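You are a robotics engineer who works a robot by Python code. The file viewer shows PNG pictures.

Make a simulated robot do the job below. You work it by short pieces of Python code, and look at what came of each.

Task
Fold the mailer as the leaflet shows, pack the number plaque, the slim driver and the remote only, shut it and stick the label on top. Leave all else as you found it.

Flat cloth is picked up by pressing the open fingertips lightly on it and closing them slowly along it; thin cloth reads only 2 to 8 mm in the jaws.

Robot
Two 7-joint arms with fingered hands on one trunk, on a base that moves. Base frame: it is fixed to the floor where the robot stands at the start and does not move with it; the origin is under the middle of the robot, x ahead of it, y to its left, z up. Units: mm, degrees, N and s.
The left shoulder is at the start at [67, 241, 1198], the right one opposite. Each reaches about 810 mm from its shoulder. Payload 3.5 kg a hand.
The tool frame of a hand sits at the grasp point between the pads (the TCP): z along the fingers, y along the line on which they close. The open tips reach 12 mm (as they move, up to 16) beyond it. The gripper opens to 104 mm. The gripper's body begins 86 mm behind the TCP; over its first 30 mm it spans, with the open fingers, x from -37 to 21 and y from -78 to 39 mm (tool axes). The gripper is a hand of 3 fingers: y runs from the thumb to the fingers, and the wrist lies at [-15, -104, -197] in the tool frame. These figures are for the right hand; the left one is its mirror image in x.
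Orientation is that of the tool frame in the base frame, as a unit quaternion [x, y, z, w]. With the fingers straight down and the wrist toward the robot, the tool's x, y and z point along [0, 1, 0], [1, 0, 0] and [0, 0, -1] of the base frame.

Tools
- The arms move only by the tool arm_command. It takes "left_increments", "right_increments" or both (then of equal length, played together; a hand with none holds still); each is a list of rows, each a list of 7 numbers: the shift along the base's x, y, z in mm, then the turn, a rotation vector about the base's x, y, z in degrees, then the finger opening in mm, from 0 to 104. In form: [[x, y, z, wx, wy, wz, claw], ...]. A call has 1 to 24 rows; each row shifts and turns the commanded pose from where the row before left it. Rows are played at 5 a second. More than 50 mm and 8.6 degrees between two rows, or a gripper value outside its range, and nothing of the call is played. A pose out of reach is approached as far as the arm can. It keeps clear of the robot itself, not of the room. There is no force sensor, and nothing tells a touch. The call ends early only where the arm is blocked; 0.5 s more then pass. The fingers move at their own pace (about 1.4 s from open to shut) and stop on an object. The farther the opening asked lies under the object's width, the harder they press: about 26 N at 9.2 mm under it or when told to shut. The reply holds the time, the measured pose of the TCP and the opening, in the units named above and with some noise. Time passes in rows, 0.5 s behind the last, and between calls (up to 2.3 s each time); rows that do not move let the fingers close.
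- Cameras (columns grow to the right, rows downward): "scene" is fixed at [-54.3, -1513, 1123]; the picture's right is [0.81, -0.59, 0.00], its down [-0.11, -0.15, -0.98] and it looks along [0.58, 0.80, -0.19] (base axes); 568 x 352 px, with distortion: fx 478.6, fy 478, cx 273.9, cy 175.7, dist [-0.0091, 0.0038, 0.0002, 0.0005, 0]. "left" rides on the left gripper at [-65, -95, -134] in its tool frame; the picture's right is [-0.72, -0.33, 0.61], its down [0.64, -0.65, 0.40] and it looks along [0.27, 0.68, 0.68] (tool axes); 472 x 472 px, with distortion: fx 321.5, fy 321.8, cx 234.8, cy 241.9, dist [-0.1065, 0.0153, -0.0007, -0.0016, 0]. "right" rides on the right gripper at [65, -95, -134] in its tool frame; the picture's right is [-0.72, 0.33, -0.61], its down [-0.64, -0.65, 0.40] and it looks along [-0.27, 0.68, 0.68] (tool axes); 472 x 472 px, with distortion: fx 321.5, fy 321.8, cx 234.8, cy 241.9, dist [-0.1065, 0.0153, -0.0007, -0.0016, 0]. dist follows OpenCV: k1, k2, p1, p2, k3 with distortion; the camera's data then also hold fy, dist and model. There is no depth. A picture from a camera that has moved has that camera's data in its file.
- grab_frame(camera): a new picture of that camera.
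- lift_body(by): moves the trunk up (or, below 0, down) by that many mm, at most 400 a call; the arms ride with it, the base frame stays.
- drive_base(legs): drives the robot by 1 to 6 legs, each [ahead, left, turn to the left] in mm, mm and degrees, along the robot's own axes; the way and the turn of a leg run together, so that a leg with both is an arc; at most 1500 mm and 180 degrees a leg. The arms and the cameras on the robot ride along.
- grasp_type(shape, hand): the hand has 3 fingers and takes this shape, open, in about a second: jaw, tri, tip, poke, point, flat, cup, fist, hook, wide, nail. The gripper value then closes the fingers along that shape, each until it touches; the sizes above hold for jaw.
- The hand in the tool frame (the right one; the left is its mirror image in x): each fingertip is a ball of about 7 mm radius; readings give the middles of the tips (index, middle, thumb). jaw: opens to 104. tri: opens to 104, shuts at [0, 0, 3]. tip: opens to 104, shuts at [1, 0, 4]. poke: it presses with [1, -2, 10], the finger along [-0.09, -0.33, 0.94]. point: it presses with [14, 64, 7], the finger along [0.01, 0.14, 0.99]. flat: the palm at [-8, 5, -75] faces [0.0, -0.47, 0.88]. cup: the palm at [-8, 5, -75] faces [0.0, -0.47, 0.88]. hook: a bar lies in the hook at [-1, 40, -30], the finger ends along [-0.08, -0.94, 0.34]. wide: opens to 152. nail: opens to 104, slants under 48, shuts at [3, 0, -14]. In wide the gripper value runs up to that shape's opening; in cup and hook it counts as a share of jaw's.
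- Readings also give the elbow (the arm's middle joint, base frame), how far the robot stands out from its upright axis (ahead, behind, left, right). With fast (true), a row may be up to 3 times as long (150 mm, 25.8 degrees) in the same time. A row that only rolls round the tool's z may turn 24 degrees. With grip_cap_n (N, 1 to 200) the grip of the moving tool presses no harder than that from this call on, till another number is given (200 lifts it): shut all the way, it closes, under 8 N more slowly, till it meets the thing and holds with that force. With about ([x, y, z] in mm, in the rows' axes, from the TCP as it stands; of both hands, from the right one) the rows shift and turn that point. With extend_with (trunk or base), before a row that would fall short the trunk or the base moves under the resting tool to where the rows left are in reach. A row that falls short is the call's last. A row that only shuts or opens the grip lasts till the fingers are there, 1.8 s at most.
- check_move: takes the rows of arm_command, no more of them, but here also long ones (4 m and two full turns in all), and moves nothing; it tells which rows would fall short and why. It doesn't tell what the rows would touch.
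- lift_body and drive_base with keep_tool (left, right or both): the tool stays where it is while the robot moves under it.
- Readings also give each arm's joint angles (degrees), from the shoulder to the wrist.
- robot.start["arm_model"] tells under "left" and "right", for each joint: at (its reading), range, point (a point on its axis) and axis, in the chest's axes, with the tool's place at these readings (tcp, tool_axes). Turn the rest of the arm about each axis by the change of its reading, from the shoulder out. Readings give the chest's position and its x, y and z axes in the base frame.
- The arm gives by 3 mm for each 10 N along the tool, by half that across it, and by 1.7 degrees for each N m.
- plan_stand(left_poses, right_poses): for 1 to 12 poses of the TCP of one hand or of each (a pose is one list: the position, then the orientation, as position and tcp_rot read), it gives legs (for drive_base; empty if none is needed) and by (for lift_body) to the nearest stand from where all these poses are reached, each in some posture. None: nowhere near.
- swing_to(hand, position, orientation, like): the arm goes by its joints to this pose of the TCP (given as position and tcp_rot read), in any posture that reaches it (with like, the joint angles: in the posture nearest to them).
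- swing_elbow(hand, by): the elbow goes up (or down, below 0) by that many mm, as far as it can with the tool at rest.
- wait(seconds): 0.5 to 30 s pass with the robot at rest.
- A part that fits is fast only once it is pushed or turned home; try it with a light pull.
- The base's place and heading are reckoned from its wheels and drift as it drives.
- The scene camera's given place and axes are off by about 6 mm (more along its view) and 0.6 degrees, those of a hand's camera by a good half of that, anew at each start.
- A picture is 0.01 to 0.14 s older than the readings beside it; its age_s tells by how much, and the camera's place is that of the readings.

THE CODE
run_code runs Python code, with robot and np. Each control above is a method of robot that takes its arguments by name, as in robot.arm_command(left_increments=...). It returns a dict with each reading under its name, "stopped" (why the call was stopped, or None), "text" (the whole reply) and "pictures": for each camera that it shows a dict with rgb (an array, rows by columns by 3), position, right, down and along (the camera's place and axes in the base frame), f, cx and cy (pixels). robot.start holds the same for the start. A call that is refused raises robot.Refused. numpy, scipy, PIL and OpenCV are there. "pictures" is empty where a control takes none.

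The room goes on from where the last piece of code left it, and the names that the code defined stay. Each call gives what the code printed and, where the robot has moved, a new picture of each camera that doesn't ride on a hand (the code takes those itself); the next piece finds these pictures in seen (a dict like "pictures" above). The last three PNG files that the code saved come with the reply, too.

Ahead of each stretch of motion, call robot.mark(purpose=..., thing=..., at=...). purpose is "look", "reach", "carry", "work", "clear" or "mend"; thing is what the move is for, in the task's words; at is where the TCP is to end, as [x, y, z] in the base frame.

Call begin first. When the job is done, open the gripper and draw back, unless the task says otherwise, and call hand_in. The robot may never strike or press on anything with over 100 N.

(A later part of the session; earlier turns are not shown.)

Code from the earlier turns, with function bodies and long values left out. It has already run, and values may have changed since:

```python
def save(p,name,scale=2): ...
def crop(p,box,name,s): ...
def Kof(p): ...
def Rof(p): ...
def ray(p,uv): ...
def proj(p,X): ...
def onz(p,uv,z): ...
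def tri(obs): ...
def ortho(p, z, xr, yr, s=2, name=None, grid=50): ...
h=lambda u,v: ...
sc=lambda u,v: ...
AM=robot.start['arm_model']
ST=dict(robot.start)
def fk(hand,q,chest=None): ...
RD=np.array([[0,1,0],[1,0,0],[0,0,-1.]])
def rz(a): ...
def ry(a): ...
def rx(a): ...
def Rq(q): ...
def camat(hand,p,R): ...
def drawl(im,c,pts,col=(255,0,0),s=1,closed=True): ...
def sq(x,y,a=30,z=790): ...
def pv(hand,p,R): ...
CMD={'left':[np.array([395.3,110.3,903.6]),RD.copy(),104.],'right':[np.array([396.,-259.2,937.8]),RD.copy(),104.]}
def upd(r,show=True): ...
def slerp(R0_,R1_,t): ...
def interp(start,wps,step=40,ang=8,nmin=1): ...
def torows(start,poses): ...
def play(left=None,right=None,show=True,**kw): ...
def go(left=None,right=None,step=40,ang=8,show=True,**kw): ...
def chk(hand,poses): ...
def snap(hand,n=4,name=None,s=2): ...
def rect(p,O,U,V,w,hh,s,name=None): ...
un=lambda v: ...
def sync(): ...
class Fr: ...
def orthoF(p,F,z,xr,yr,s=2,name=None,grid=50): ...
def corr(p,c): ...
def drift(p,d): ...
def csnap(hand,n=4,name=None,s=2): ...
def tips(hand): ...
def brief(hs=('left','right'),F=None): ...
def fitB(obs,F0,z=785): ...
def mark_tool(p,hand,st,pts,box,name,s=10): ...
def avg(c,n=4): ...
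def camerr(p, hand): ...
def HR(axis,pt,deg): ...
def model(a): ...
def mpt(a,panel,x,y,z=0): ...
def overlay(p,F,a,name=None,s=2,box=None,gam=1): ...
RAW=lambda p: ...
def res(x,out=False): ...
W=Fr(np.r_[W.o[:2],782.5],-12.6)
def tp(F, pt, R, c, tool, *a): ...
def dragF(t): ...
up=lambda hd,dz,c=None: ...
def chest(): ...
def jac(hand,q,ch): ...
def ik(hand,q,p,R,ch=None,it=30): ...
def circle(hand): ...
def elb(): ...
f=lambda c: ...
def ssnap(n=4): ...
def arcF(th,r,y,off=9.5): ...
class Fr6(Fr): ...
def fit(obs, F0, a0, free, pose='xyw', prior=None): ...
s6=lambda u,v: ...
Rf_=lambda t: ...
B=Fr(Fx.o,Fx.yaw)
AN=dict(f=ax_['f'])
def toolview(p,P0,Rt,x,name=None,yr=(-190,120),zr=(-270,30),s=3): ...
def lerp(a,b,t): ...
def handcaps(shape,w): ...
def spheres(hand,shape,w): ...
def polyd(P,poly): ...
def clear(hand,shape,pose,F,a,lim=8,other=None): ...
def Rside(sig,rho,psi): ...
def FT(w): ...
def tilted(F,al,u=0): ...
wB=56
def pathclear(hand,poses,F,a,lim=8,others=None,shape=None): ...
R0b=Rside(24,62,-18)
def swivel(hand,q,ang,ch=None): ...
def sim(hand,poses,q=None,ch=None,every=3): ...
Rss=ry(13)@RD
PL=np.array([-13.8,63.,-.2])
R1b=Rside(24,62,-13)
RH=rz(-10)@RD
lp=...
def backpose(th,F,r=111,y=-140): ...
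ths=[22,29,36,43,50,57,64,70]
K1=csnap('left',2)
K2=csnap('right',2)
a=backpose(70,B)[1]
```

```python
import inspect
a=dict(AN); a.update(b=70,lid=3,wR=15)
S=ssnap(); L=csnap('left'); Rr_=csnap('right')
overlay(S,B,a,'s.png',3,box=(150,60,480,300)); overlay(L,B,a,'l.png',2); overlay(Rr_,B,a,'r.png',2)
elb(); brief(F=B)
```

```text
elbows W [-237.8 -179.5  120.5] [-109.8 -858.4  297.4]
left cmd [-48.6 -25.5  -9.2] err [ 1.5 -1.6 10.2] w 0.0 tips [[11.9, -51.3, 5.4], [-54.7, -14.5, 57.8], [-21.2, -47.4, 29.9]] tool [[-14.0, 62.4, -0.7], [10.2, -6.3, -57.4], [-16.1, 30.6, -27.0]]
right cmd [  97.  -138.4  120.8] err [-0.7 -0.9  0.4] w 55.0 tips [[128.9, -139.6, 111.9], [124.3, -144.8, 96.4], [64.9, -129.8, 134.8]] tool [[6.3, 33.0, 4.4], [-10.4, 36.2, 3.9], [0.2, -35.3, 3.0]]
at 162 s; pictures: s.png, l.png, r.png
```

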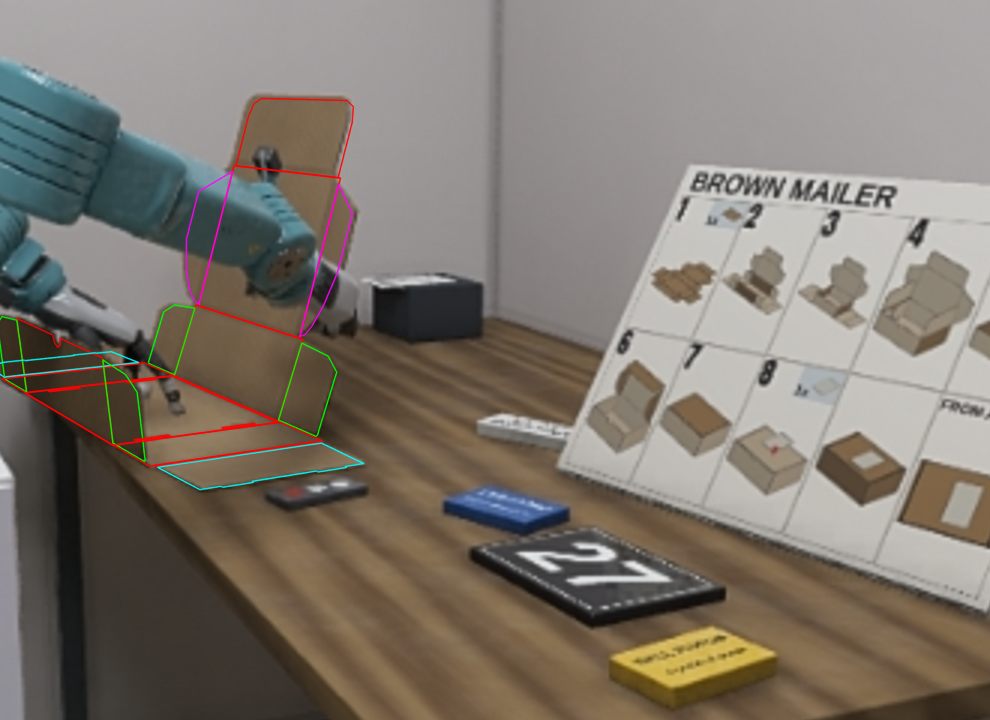

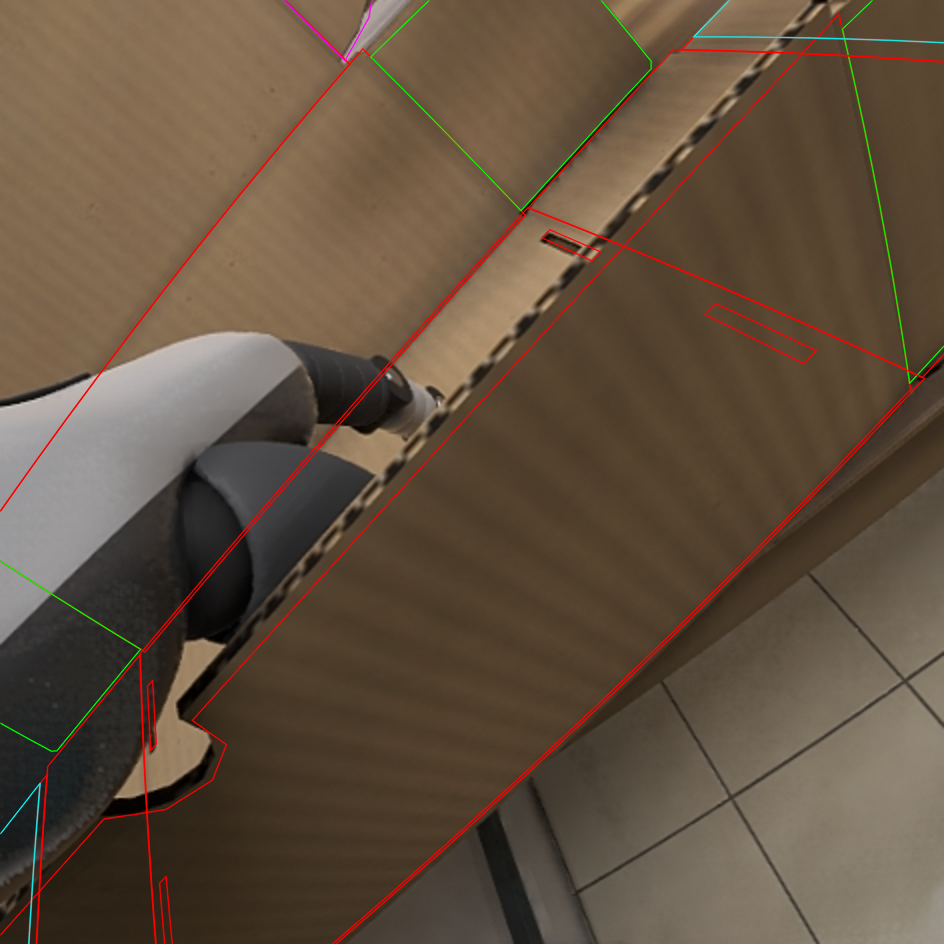

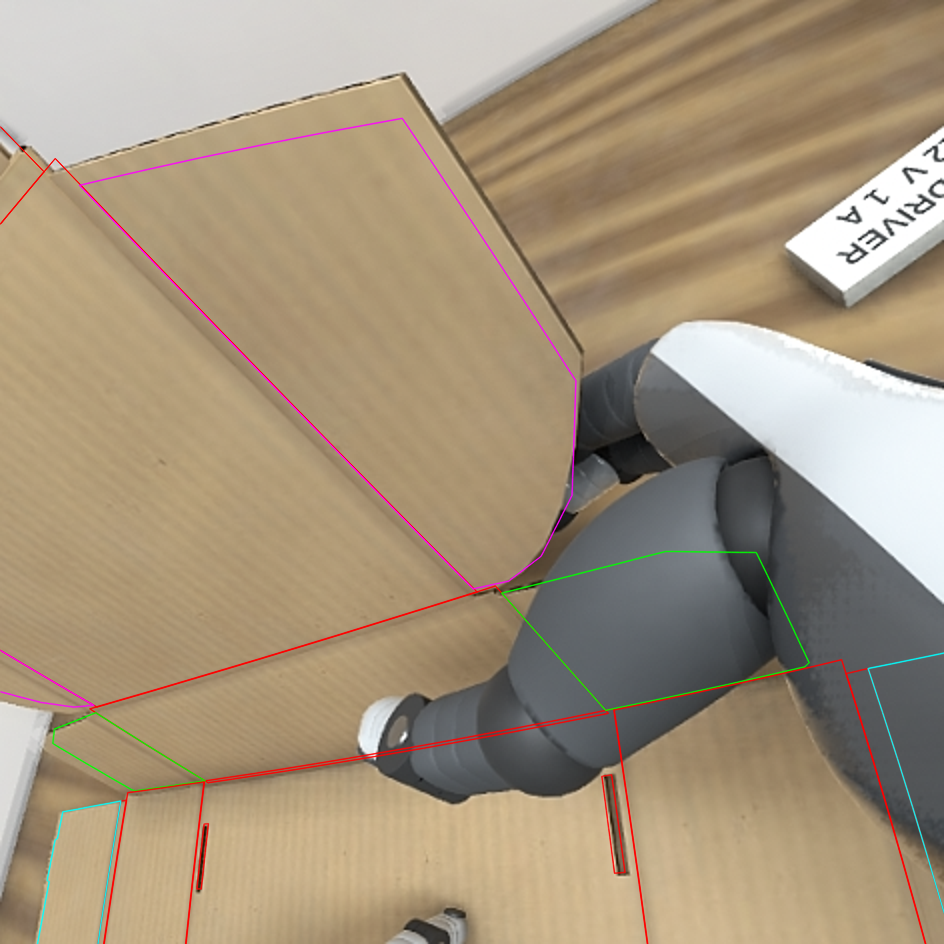

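```python
ths=np.arange(74,141,4.)
poses=[backpose(t,B)[0] for t in ths]
q=sim('right',poses,every=2)
for t in (90,110,120,130,135,140):
    p,a=backpose(t,B); a['lid']=4
    print(t,'R',clear('right','jaw',p,B,a,8,('left','point',CMD['left'])))
    print(t,'L',clear('left','point',CMD['left'],B,a,25))
    print('  tuck end',mpt(a,'tuck',423,0).round(),' lid end',mpt(a,'lid',346,0).round())
qq=np.array(ST['left_joint angles']); t0,R0_,pp,J=jac('left',qq,chest()); print(B.inv(pp).round())
```

```text
r 1 e0.0 q [ 62  44 -77  85 116 -19  39] sw 82 elb [-129 -863  280] wr [  90 -709  201]
r 3 e0.0 q [ 54  45 -68  86 121 -21  26] sw 77 elb [-149 -867  260] wr [  78 -718  189]
r 5 e0.0 q [ 47  45 -61  88 124 -23  14] sw 73 elb [-167 -869  242] wr [  64 -726  176]
r 7 e0.0 q [ 40  45 -54  89 127 -24   4] sw 70 elb [-186 -869  227] wr [  49 -731  163]
r 9 e0.0 q [ 34  43 -48  90 129 -27  -7] sw 66 elb [-205 -866  211] wr [  35 -737  147]
r 11 e0.0 q [ 28  41 -42  89 131 -31 -18] sw 62 elb [-222 -859  195] wr [  23 -742  130]
r 13 e0.0 q [ 23  39 -36  87 133 -35 -28] sw 58 elb [-237 -849  181] wr [  14 -747  111]
r 15 e0.0 q [ 20  36 -32  84 135 -41 -37] sw 55 elb [-247 -838  169] wr [   7 -752   91]
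r 16 e0.0 q [ 19  35 -32  84 135 -42 -39] sw 54 elb [-252 -836  167] wr [   2 -753   84]
90 R {'mid2-wR': -2, 'ix2-wR': 1}
90 L {'ix2-table': -7, 'ix2-base': -6, 'ix1-base': -1, 'th0-f': 7, 'th1-base': 8, 'th2-base': 8, 'flange-f': 9, 'palm-f': 9, 'th1-f': 11, 'ix0-base': 22, 'mid0-base': 22, 'mid1-base': 22, 'mid2-base': 23}
  tuck end [ 70.   0. 333.]  lid end [ 75.   0. 256.]
110 R {'mid2-wR': -3, 'ix2-wR': 2}
110 L {'ix2-table': -7, 'ix2-base': -6, 'ix1-base': -1, 'th0-f': 7, 'th1-base': 8, 'th2-base': 8, 'flange-f': 9, 'palm-f': 9, 'th1-f': 11, 'ix0-base': 22, 'mid0-base': 22, 'mid1-base': 22, 'mid2-base': 23}
  tuck end [-43.   0. 306.]  lid end [-12.   0. 236.]
120 R {'mid2-wR': -3, 'ix2-wR': 2}
120 L {'ix2-table': -7, 'ix2-base': -6, 'ix1-base': -1, 'th0-f': 7, 'th1-base': 8, 'th2-base': 8, 'flange-f': 9, 'palm-f': 9, 'th1-f': 11, 'ix0-base': 22, 'mid0-base': 22, 'mid1-base': 22, 'mid2-base': 23}
  tuck end [-94.   0. 279.]  lid end [-51.   0. 215.]
130 R {'mid2-wR': -4, 'ix2-wR': 2}
130 L {'ix2-table': -7, 'ix2-base': -6, 'ix1-base': -1, 'wrist-tuck': 6, 'th0-f': 7, 'th1-base': 8, 'th2-base': 8, 'flange-f': 9, 'palm-f': 9, 'th1-f': 11, 'palm-lid': 19, 'flange-lid': 21, 'flange-tuck': 22, 'ix0-base': 22, 'mid0-base': 22, 'mid1-base': 22, 'mid2-base': 23, 'ix0-lid': 24}
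  tuck end [-140.    0.  243.]  lid end [-87.   0. 187.]
135 R {'mid2-wR': -4, 'ix2-wR': 3}
135 L {'wrist-tuck': -20, 'ix2-table': -7, 'ix2-base': -6, 'ix1-base': -1, 'flange-lid': -1, 'flange-tuck': 0, 'th0-f': 7, 'palm-lid': 8, 'th1-base': 8, 'th2-base': 8, 'flange-f': 9, 'palm-f': 9, 'th1-f': 11, 'wrist-lid': 13, 'ix0-lid': 13, 'mid0-lid': 15, 'ix0-base': 22, 'mid0-base': 22, 'mid1-base': 22, 'mid2-base': 23}
  tuck end [-161.    0.  222.]  lid end [-102.    0.  171.]
140 R {'mid2-wR': -4, 'ix2-wR': 3, 'th0-wR': 5}
140 L {'wrist-tuck': -32, 'flange-lid': -23, 'flange-tuck': -22, 'ix2-table': -7, 'ix2-base': -6, 'palm-lid': -4, 'ix1-base': -1, 'ix0-lid': 2, 'mid0-lid': 4, 'th0-f': 7, 'th1-base': 8, 'th2-base': 8, 'stalk-lid': 8, 'stalk-tuck': 8, 'flange-f': 9, 'palm-f': 9, 'wrist-lid': 10, 'th1-f': 11, 'th0-lid': 16, 'ix0-b': 20, 'cam-tuck': 21, 'ix0-base': 22, 'mid0-base': 22, 'mid1-base': 22, 'ix1-lid': 23, 'ix1-b': 23, 'mid2-base': 23}
  tuck end [-179.    0.  199.]  lid end [-117.    0.  154.]
[[-379.  184.  412.]
 [-369.  250.  412.]
 [-348.  258.  324.]
 [-283.  251.  121.]
 [-235.  171.  126.]
 [-158.   12.  192.]
 [-123.    5.  150.]]
at 162 s; pictures: none, as the robot has not moved
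```

```python
robot.mark(purpose='work',thing='mailer back wall',at=list(map(float,backpose(138,B)[0][0])))
r=play(right=[backpose(t,B)[0] for t in np.arange(75,106,5.)],show=False); elb()
if r['stopped'] is None:
    z=W.inv(ST['right_elbow'])[2]
    if z<270:
        r=robot.swing_elbow(hand='right',by=float(290-z)); upd(r,False); elb()
brief(F=B)
a=dict(AN); a.update(b=105,lid=3,wR=15)
S=ssnap(); Rr_=csnap('right'); L=csnap('left')
overlay(S,B,a,'s.png',3,box=(100,40,430,280)); overlay(Rr_,B,a,'r.png',2); overlay(L,B,a,'l.png',2)
sim('right',[backpose(t,B)[0] for t in np.arange(110,139,4.)],every=2)
```

```text
elbows W [-237.8 -179.5  120.5] [-191.2 -870.3  218.9]
elbows W [-237.6 -177.7  124.5] [-170.7 -881.8  258.2]
left cmd [-48.6 -25.5  -9.2] err [ 2.8 -2.9 11.2] w 95.8 tips [[14.8, -51.7, 5.9], [-53.4, -15.8, 58.8], [-19.9, -48.7, 30.9]] tool [[-12.8, 63.8, -0.1], [10.2, -6.3, -57.4], [-16.1, 30.6, -27.0]]
right cmd [  25.4 -144.4  111.4] err [-0.8 -0.6 -0.2] w 55.1 tips [[60.2, -139.6, 115.2], [58.7, -144.8, 98.6], [-10.7, -141.7, 111.9]] tool [[6.7, 35.4, 3.9], [-10.7, 34.5, 3.7], [0.2, -35.3, 3.0]]
r 1 e0.0 q [ 43  48 -64  89 159 -22 -33] sw 79 elb [-189 -883  239] wr [  29 -739  139]
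r 3 e0.0 q [ 37  47 -58  88 160 -26 -42] sw 75 elb [-205 -879  223] wr [  18 -745  121]
r 5 e0.0 q [ 32  45 -54  86 160 -31 -50] sw 72 elb [-217 -872  209] wr [  10 -749  101]
r 7 e0.0 q [ 28  43 -51  83 160 -35 -55] sw 71 elb [-226 -866  199] wr [   2 -753   84]
at 165 s; pictures: scene, s.png, r.png, l.png
```

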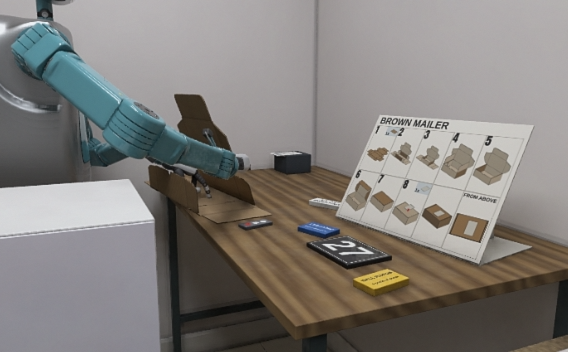

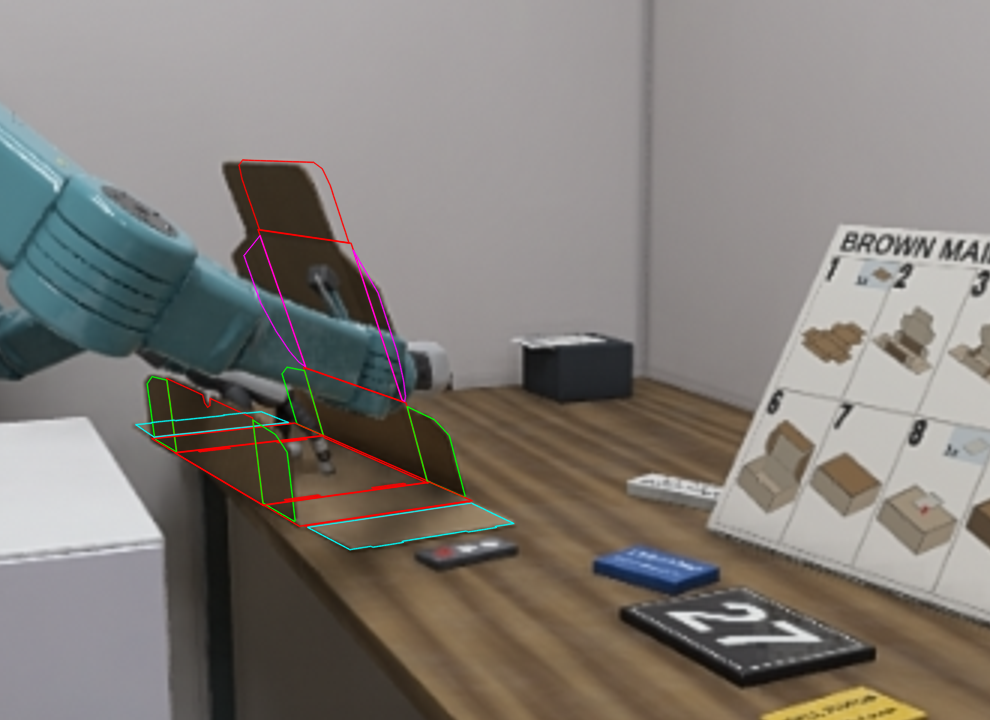

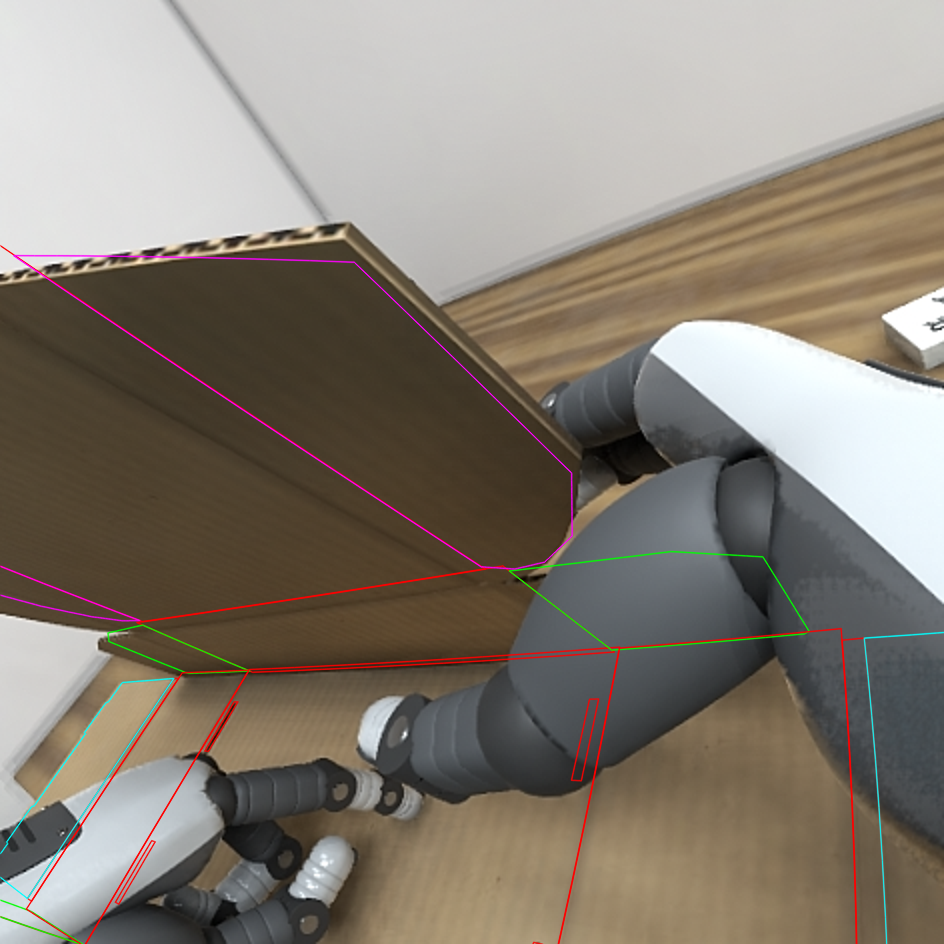

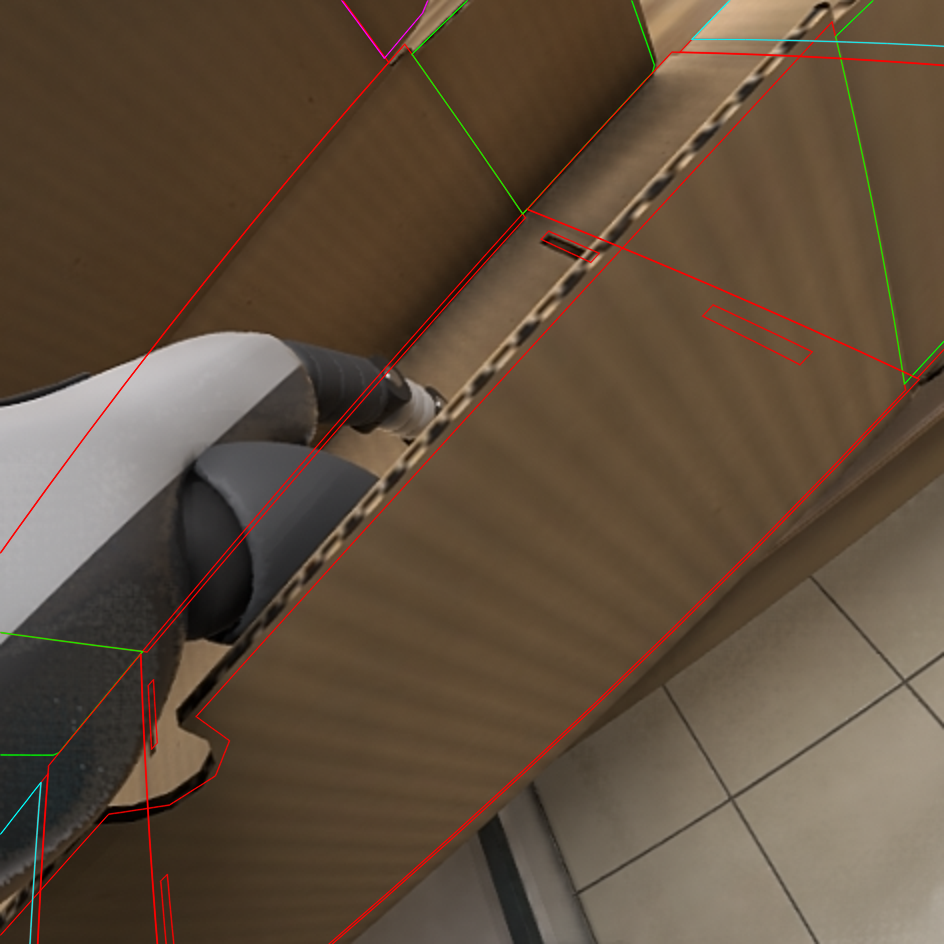

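```python
def cabd(e):
    e=np.array(e); return np.linalg.norm([max(e[0]+185,0),max(e[1]+905,0),max(e[2]-164,0)])
def backpose2(th,F,rhoE,sigE,psiE=0,r=111,y=-140):
    a=dict(AN,b=th,lid=7,wR=8)
    a0=dict(AN,b=th,lid=12,wR=15)
    c=mpt(a0,'wR',88.5+r,y,-2.5-9)
    return tp(F,c,Rside(np.interp(th,[105,135],[16.67,sigE]),np.interp(th,[105,135],[2,rhoE]),np.interp(th,[105,135],[0,psiE])),wB,FT(wB)),a
for rhoE,sigE,psiE in ((-18,18,0),(-5,18,0),(-5,28,0),(-5,22,-12),(0,25,-10)):
    q=np.array(ST['right_joint angles'],float); ch=chest()
    for t in np.arange(108,137,4.):
        p,a=backpose2(t,B,rhoE,sigE,psiE); q,e,pp=ik('right',q,p[0],p[1],ch)
    print(rhoE,sigE,psiE,q.round(),W.inv(pp[3]).round(),cabd(W.inv(pp[3])).round(),clear('right','jaw',p,B,a,10,('left','point',CMD['left'])))
print(AM['right']['range'])
```

```text
-18 18 0 [ 29.  43. -51.  83. 160. -35. -55.] [-224. -866.  200.] 53.0 {'mid2-wR': -6, 'ix2-wR': 3, 'mid1-wR': 6}
-5 18 0 [ 34.  49. -60.  92. 160. -22. -40.] [-218. -889.  226.] 64.0 {'mid2-wR': -7, 'th0-wR': -1, 'mid1-wR': 4, 'ix2-wR': 4, 'th1-wR': 6}
-5 28 0 [ 46.  54. -74. 100. 152. -11. -32.] [-197. -905.  263.] 99.0 {'th0-wR': -11, 'mid2-wR': -6, 'th1-wR': 0, 'ix2-wR': 3, 'mid1-wR': 6, 'ix2-lid': 9}
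-5 22 -12 [ 27.  50. -56. 105. 154.  -1. -37.] [-242. -894.  220.] 57.0 {'mid2-wR': -7, 'th0-wR': -6, 'mid1-wR': 2, 'ix2-wR': 4}
0 25 -10 [ 41.  55. -73. 108. 155.   6. -28.] [-211. -908.  255.] 91.0 {'th0-wR': -13, 'mid2-wR': -7, 'mid1-wR': 3, 'th1-wR': 3, 'ix2-wR': 4}
[[-66.0, 170.0], [-23.0, 147.0], [-147.0, 147.0], [2.0, 144.0], [-164.0, 164.0], [-115.0, 115.0], [-172.0, 172.0]]
at 165 s; pictures: none, as the robot has not moved
```

```python
bp=lambda t:backpose2(t,B,-12,27)[0]
q=sim('right',[bp(t) for t in np.arange(110,136,5.)])
print(clear('right','jaw',bp(135),B,dict(AN,b=137,lid=0,wR=5),10,('left','point',CMD['left'])))
r=play(right=[bp(t) for t in np.arange(110,136,5.)],show=False); elb(); brief(F=B)
a=dict(AN); a.update(b=137,lid=0,wR=5)
S=ssnap(); Rr_=csnap('right'); L=csnap('left')
overlay(S,B,a,'s.png',3,box=(60,40,390,280)); overlay(Rr_,B,a,'r.png',2); overlay(L,B,a,'l.png',2)
```

```text
r 2 e0.0 q [ 45  51 -68  93 157 -18 -33] sw 82 elb [-191 -893  250] wr [  19 -738  148]
r 5 e0.0 q [ 38  51 -63  95 154 -19 -42] sw 80 elb [-209 -895  239] wr [   0 -743  133]
{'mid2-wR': -5, 'ix2-wR': 2, 'th0-wR': 5, 'mid1-wR': 7, 'ix2-lid': 9}
elbows W [-238.8 -182.8  124.6] [-215.9 -891.8  227.9]
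left cmd [-48.6 -25.5  -9.2] err [ 2.3 -2.8 11.3] w 0.0 tips [[12.8, -51.7, 6.0], [-53.9, -15.6, 58.9], [-20.4, -48.5, 31.1]] tool [[-13.2, 62.4, -0.1], [10.2, -6.3, -57.4], [-16.1, 30.6, -27.0]]
right cmd [ -24.7 -147.4   75.5] err [1.  1.3 1.5] w 57.5 tips [[9.5, -136.2, 87.7], [16.7, -142.4, 71.7], [-58.2, -146.9, 69.2]] tool [[6.7, 35.4, 3.9], [-11.5, 38.8, 5.7], [0.2, -35.3, 3.0]]
at 167 s; pictures: scene, s.png, r.png, l.png
```

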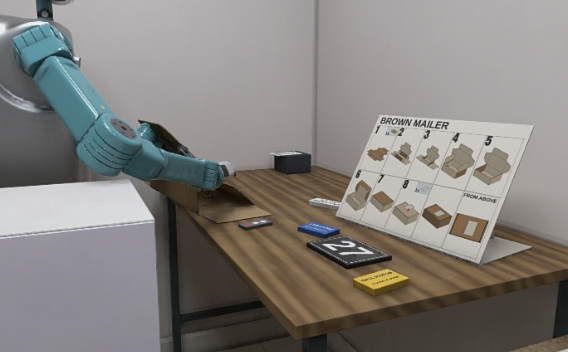

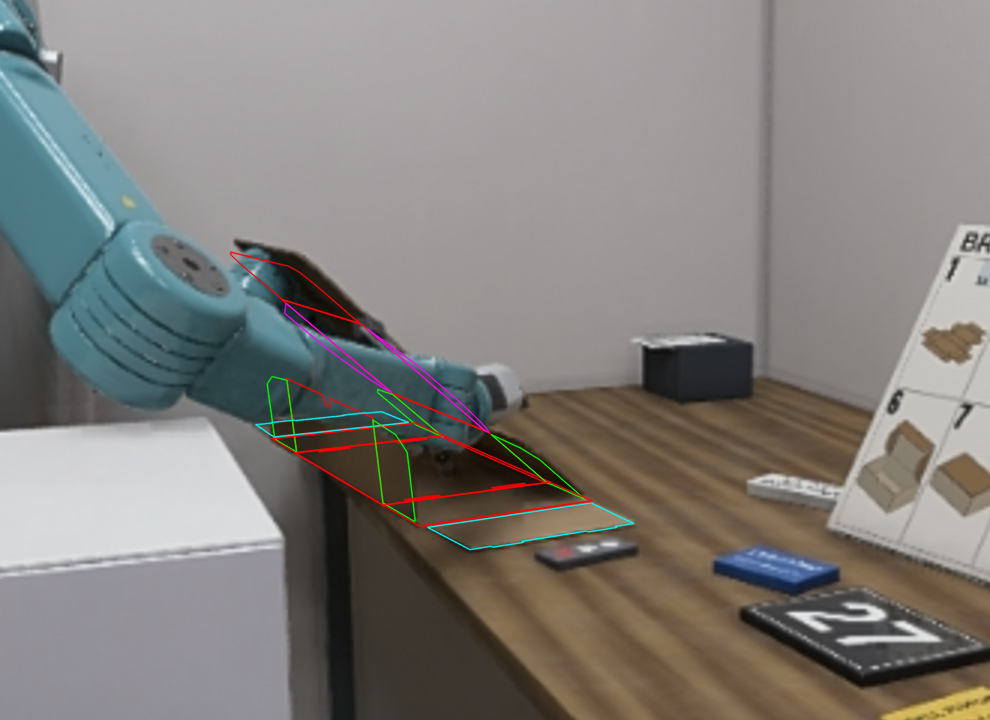

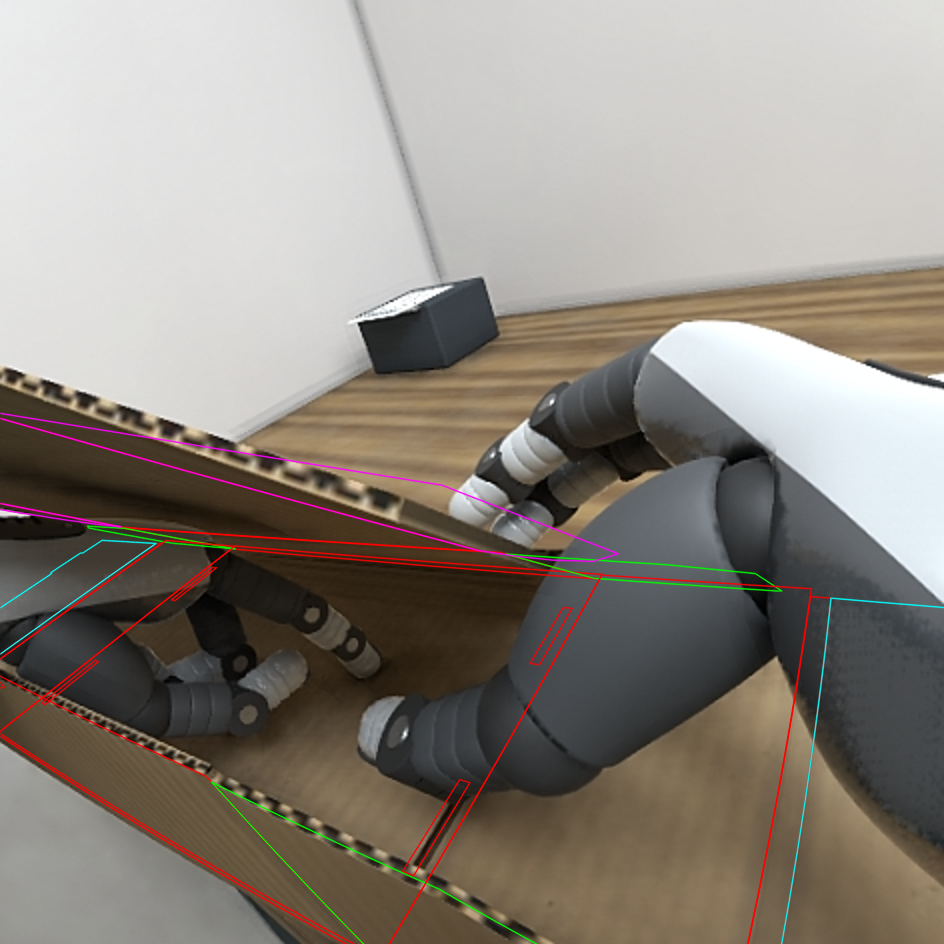

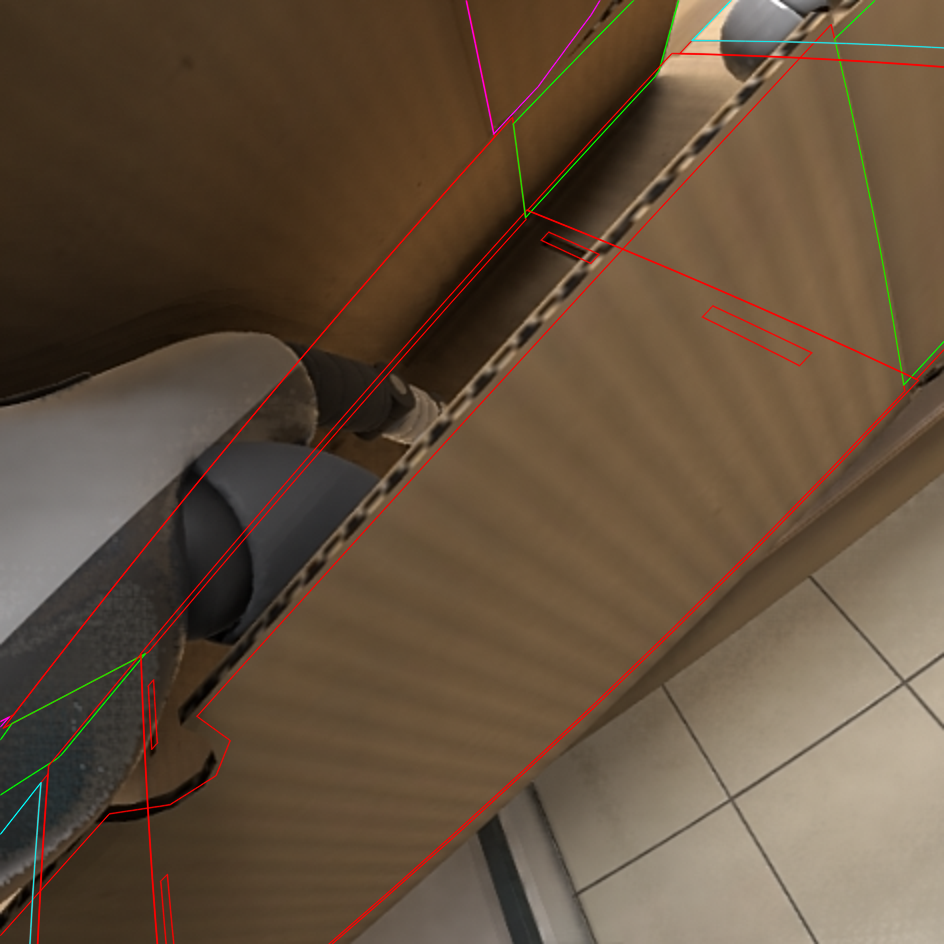

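```python
RE=Rside(32,5,0)
e0=tp(B,[122,-178,78],RE,wB,FT(wB))
back=[bp(138)]+[bp(t) for t in (130,120,110)]+[backpose(t,B)[0] for t in (100,92,84,76)]
for t,p in ((84,back[-2]),(76,back[-1])): print(clear('right','jaw',p,B,dict(AN,b=85,lid=0,wR=0),8))
back=[bp(138)]+[bp(t) for t in (130,120,110)]+[tp(B,mpt(dict(b=t,lid=12,wR=15),'wR',88.5+111,y,-11.5),Rside(s,rho,0),wB,FT(wB)) for t,y,s,rho in ((100,-141,20,5),(90,-143,24,7),(80,-148,28,7),(72,-160,31,6))]
back=interp(CMD['right'],back,30,8)
pathclear('right',back[-3:],B,dict(AN,b=85),8)
q=sim('right',back)
```

```text
{'mid2-wR': -7, 'ix2-wR': -3, 'ix0-wR': 0, 'mid1-wR': 0, 'ix1-wR': 4, 'mid0-wR': 7}
{}
  right 0 {'ix0-wR': -10, 'ix1-wR': -9, 'ix2-wR': -8, 'mid1-wR': -7, 'mid2-wR': -7, 'mid0-wR': -1}
  right 1 {'mid2-wR': 0, 'ix0-wR': 1, 'ix2-wR': 1, 'mid1-wR': 8, 'palm-wR': 8}
r 2 e0.0 q [ 41  50 -62  93 146 -19 -24] sw 78 elb [-198 -889  240] wr [  19 -738  148]
r 5 e0.0 q [ 67  48 -87  89 143 -13   2] sw 91 elb [-134 -881  301] wr [  70 -720  196]
r 7 e0.0 q [ 75  45 -95  82 139 -14   5] sw 95 elb [-111 -868  321] wr [ 100 -721  210]
at 167 s; pictures: none, as the robot has not moved
```

```python
def earpt(F,a,ear,phi,r,z,rad=7):
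    s=1 if ear[2]=='L' else -1; sx=1 if ear[1]=='b' else -1
    return mpt({**a,ear:phi},ear,sx*(88.5+z),s*(131.5+r),-2.5-rad)
AN['b']=84
e1=tp(B,earpt(B,AN,'ebR',-12,60,44),Rside(32,5,0),wB,FT(wB))
seq=back+interp(back[-1],[e1],30,8)
pathclear('right',seq[-4:],B,AN,6)
r=play(right=seq,show=False); elb(); brief(F=B)
a=dict(AN)
S=ssnap(); Rr_=csnap('right'); L=csnap('left')
overlay(S,B,a,'s.png',3,box=(100,40,430,280)); overlay(Rr_,B,a,'r.png',2); overlay(L,B,a,'l.png',2)
```

```text
elbows W [-242.1 -178.7  121.2] [-133.7 -853.   254.6]
left cmd [-48.6 -25.5  -9.2] err [ 2.4 -2.4 10.8] w 95.9 tips [[12.3, -52.1, 6.4], [-53.8, -15.4, 58.4], [-20.3, -48.2, 30.5]] tool [[-14.1, 62.0, -1.1], [10.2, -6.3, -57.4], [-16.1, 30.6, -27.0]]
right cmd [  78.9 -188.5   46.9] err [-0.9  0.2 -0.9] w 56.5 tips [[113.8, -183.1, 47.0], [111.5, -192.5, 32.3], [42.3, -183.6, 46.7]] tool [[6.7, 35.4, 3.9], [-10.9, 34.6, 3.6], [0.0, -35.8, 3.6]]
at 170 s; pictures: scene, s.png, r.png, l.png
```

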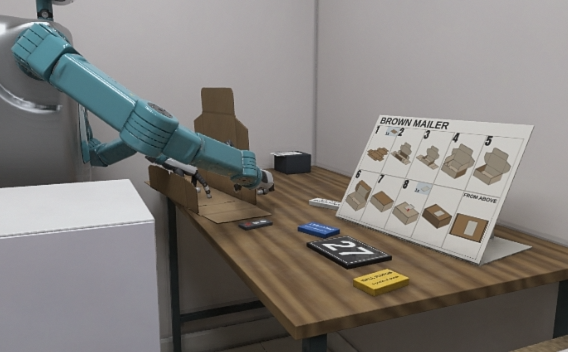

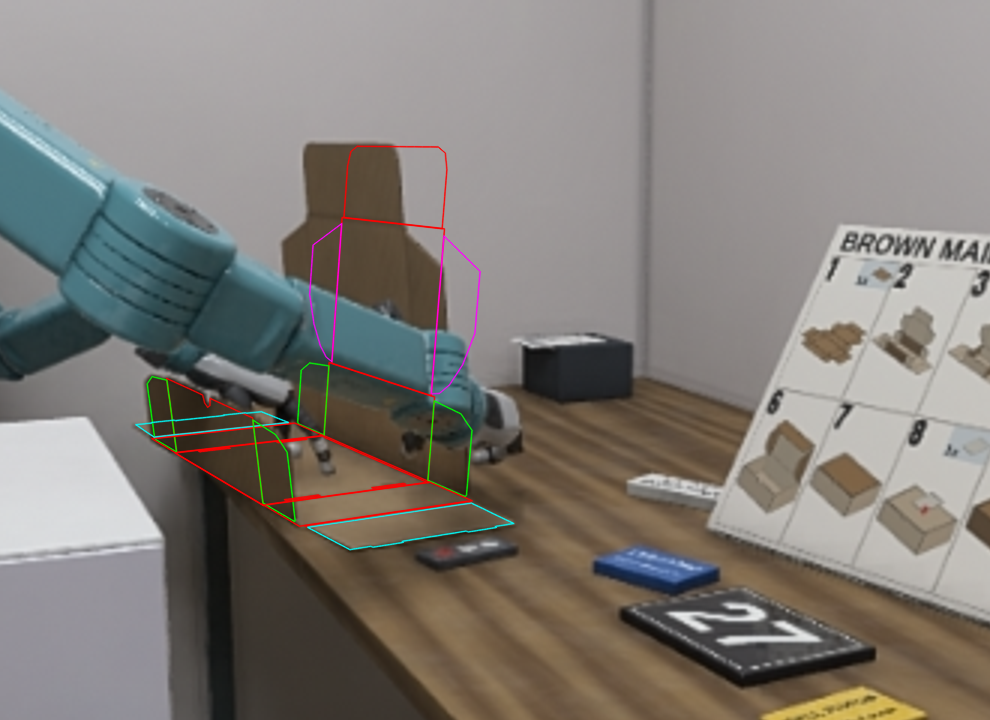

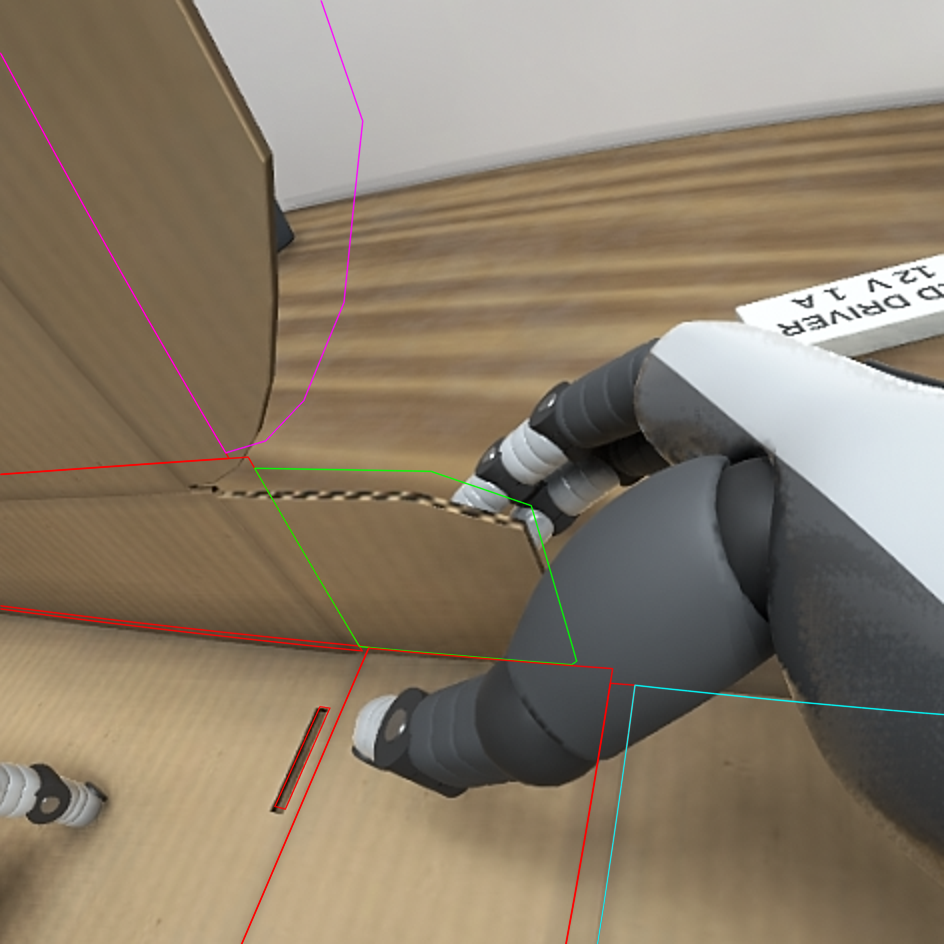

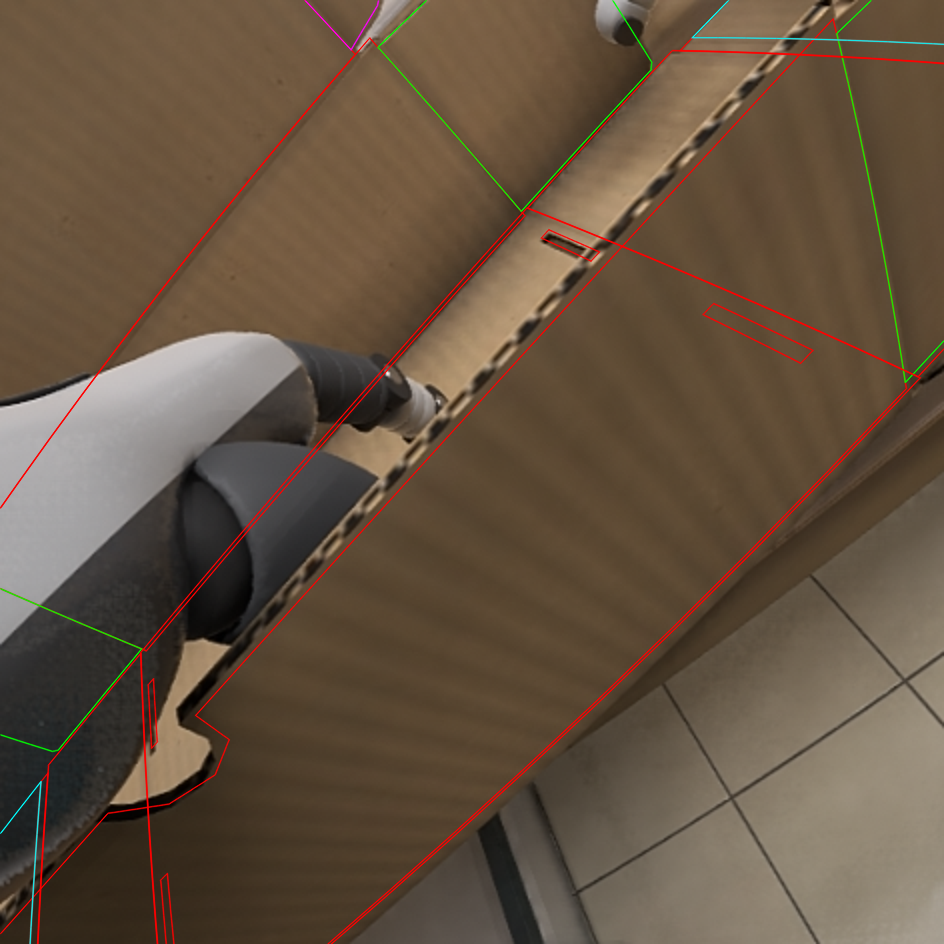

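```python
obs=[(Rr_,'b',((176,-131),(176,0)),h(100,494)),(Rr_,'b',((176,-131),(176,0)),h(10,499)),(Rr_,'ebR',((172,-131),(168,-188)),h(330,495)),(Rr_,'ebR',(156,-212),h(524,524)),
     (L,'b',((176,-131),(176,0)),h(200,245)),(L,'b',((176,-131),(176,0)),h(320,92)),
     (S,'tuck',((346,119),(400,119)),(100+306/3,40+190/3)),(S,'tuck',((346,-119),(400,-119)),(100+401/3,40+190/3)),
     (L,'f',((-174,-20),(-174,-131)),h(400,455)),(L,'f',((-174,-20),(-174,-131)),h(700,143))]
F_,a_=fit(obs,B,dict(AN,b=92),['b','lid','f'],pose='')
overlay(Rr_,B,a_,'r.png',2); overlay(S,B,a_,'s.png',3,box=(100,40,430,280))
```

```text
W [  75.3 -389.     0. ] yaw -4.6 pitch 0.0 roll 0.0 {'b': 91.1, 'lid': 3.2, 'f': 87.6} 
 res [-2.8 -3.  -0.1 -0.4  2.8  0.7  2.6 -0.1  0.1 -2.1  2.9]
at 170 s; pictures: r.png, s.png
```

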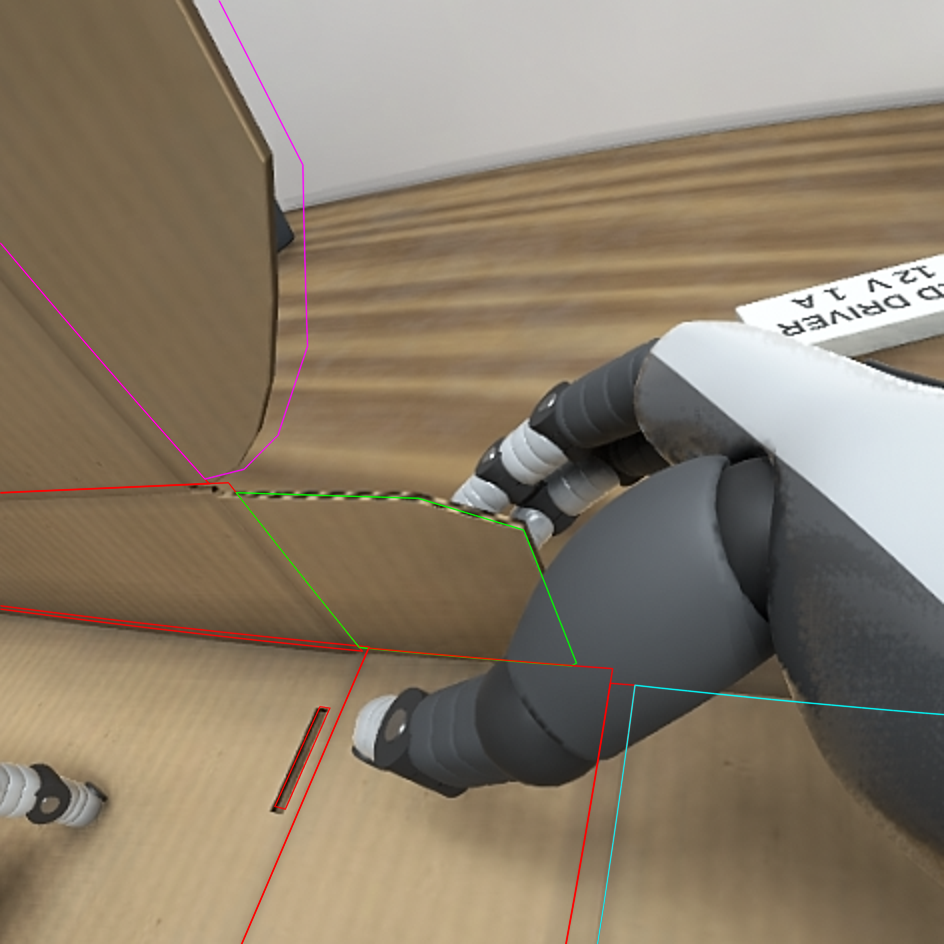

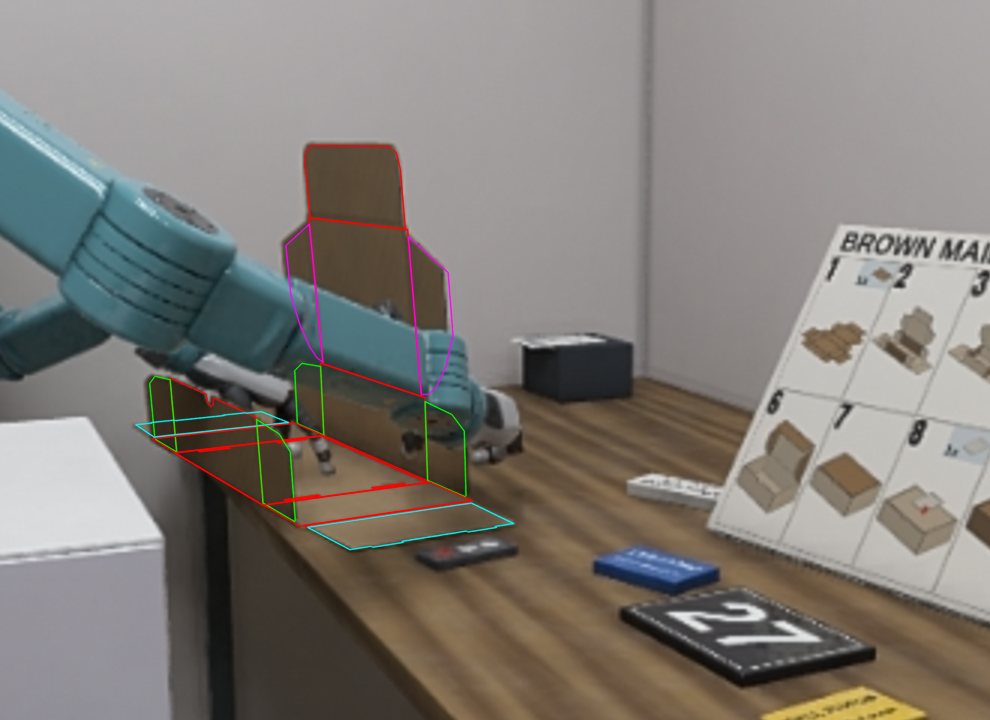

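```python
AN.update(b=92,lid=3,f=87.5,wR=6)
def ebRpose(phi,F=None,r=60,z=38):
    F=F or B
    R=Rside(32,np.interp(phi,[0,90],[5,0]),np.interp(phi,[0,90,142],[0,0,-5]))
    return tp(F,earpt(F,dict(AN,b=np.interp(phi,[0,90,142],[92,91,86])),'ebR',phi,r,z,6.5+4.5*max(np.sin(np.radians(phi)),0)),R,wB,FT(wB))
THw=lambda w:np.array([0,-8-w/2,3.])
def efRpose(phi,F=None,r=62,z=36):
    F=F or B
    w=np.interp(phi,[0,90,142],[56,40,24])
    R=Rside(np.interp(phi,[0,90],[42,38]),0,np.interp(phi,[0,90,142],[8,10,16]))
    return tp(F,earpt(F,dict(AN,f=np.interp(phi,[0,50,90,142],[88,92,89,82])),'efR',phi,r,z,8),R,w,THw(w))
for ph in (0,30,60,90,120,142):
    print(ph,clear('right','jaw',ebRpose(ph),B,dict(AN,ebR=ph),8,('left','point',CMD['left'])), clear('left','point',CMD['left'],B,dict(AN,ebR=ph),15))
q=sim('right',[ebRpose(p) for p in range(0,143,14)])
for ph in (-12,0,30,60,90,120,142):
    print(ph,clear('right','jaw',efRpose(ph),B,dict(AN,ebR=92,efR=max(ph,0)),8,('left','point',CMD['left'])), {k:v for k,v in clear('left','point',CMD['left'],B,dict(AN,efR=ph),15).items() if 'efR' in k})
q=sim('right',interp(ebRpose(142),[ebRpose(80),efRpose(-12)])+[efRpose(p) for p in range(0,143,14)],q)
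```

```text
0 {'mid2-ebR': -1, 'ix2-ebR': 1, 'mid1-ebR': 7} {'ix2-table': -7, 'ix2-base': -6, 'ix1-base': -1, 'th0-f': 4, 'palm-f': 8, 'th1-base': 8, 'th2-base': 8, 'th1-f': 9, 'flange-f': 10}
30 {'ix2-ebR': 1, 'mid2-ebR': 4} {'ix2-table': -7, 'ix2-base': -6, 'ix1-base': -1, 'th0-f': 4, 'palm-f': 8, 'th1-base': 8, 'th2-base': 8, 'th1-f': 9, 'flange-f': 10}
60 {'ix2-ebR': 1, 'mid2-ebR': 8} {'ix2-table': -7, 'ix2-base': -6, 'ix1-base': -1, 'th0-f': 4, 'palm-f': 8, 'th1-base': 8, 'th2-base': 8, 'th1-f': 9, 'flange-f': 10}
90 {'ix2-ebR': 0} {'ix2-table': -7, 'ix2-base': -6, 'ix1-base': -1, 'th0-f': 4, 'palm-f': 8, 'th1-base': 8, 'th2-base': 8, 'th1-f': 9, 'flange-f': 10}
120 {'ix2-ebR': -1, 'ix1-ebR': 6, 'mid2-ebR': 7} {'ix2-table': -7, 'ix2-base': -6, 'ix1-base': -1, 'th0-f': 4, 'palm-f': 8, 'th1-base': 8, 'th2-base': 8, 'th1-f': 9, 'flange-f': 10}
142 {'ix2-ebR': -4, 'ix1-ebR': -2, 'mid2-ebR': 3, 'mid1-ebR': 5, 'ix0-ebR': 6} {'ix2-table': -7, 'ix2-base': -6, 'ix1-base': -1, 'th0-f': 4, 'palm-f': 8, 'th1-base': 8, 'th2-base': 8, 'th1-f': 9, 'flange-f': 10}
r 2 e0.0 q [ 51  48 -73  82 133 -19  -8] sw 85 elb [-167 -882  256] wr [  54 -757  139]
r 5 e0.0 q [ 48  51 -74  91 131 -13  -8] sw 86 elb [-182 -892  255] wr [  19 -739  134]
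r 8 e0.0 q [ 57  49 -90  97 129   1  -1] sw 91 elb [-158 -883  267] wr [   0 -694  134]
r 10 e0.0 q [  66   43 -102   97  135   12    0] sw 96 elb [-124 -861  282] wr [   3 -659  136]
-12 {} {}
0 {'th1-efR': -2, 'th2-efR': -1} {}
30 {'th2-efR': -1, 'th1-efR': 7} {}
60 {'th2-efR': -1} {}
90 {'ix2-ebR': -8, 'ix1-ebR': -1, 'th2-efR': 0, 'mid2-ebR': 0} {}
120 {'ix0-ebR': -10, 'mid0-ebR': -9, 'mid1-ebR': -9, 'th2-efR': 0, 'ix1-ebR': 2, 'mid2-ebR': 7} {}
142 {'mid0-ebR': -9, 'th2-efR': -3, 'th1-efR': 4, 'ix0-ebR': 6, 'ix2-other ix0': 17} {'th1-efR': 10, 'th2-efR': 10}
r 2 e0.0 q [ 48  56 -77  99 120 -12  -3] sw 91 elb [-198 -912  271] wr [  -9 -749  145]
r 5 e0.0 q [ 50  59 -77  99 120 -17  -6] sw 92 elb [-199 -919  282] wr [  -2 -766  156]
r 8 e0.0 q [ 52  51 -75  89 122 -22  -7] sw 86 elb [-172 -892  264] wr [  37 -745  149]
r 11 e0.0 q [ 55  45 -79  88 120 -20  -3] sw 84 elb [-151 -871  258] wr [  47 -707  148]
r 14 e0.0 q [ 58  44 -85  93 115 -17   3] sw 86 elb [-140 -863  263] wr [  32 -671  152]
at 170 s; pictures: none, as the robot has not moved
```

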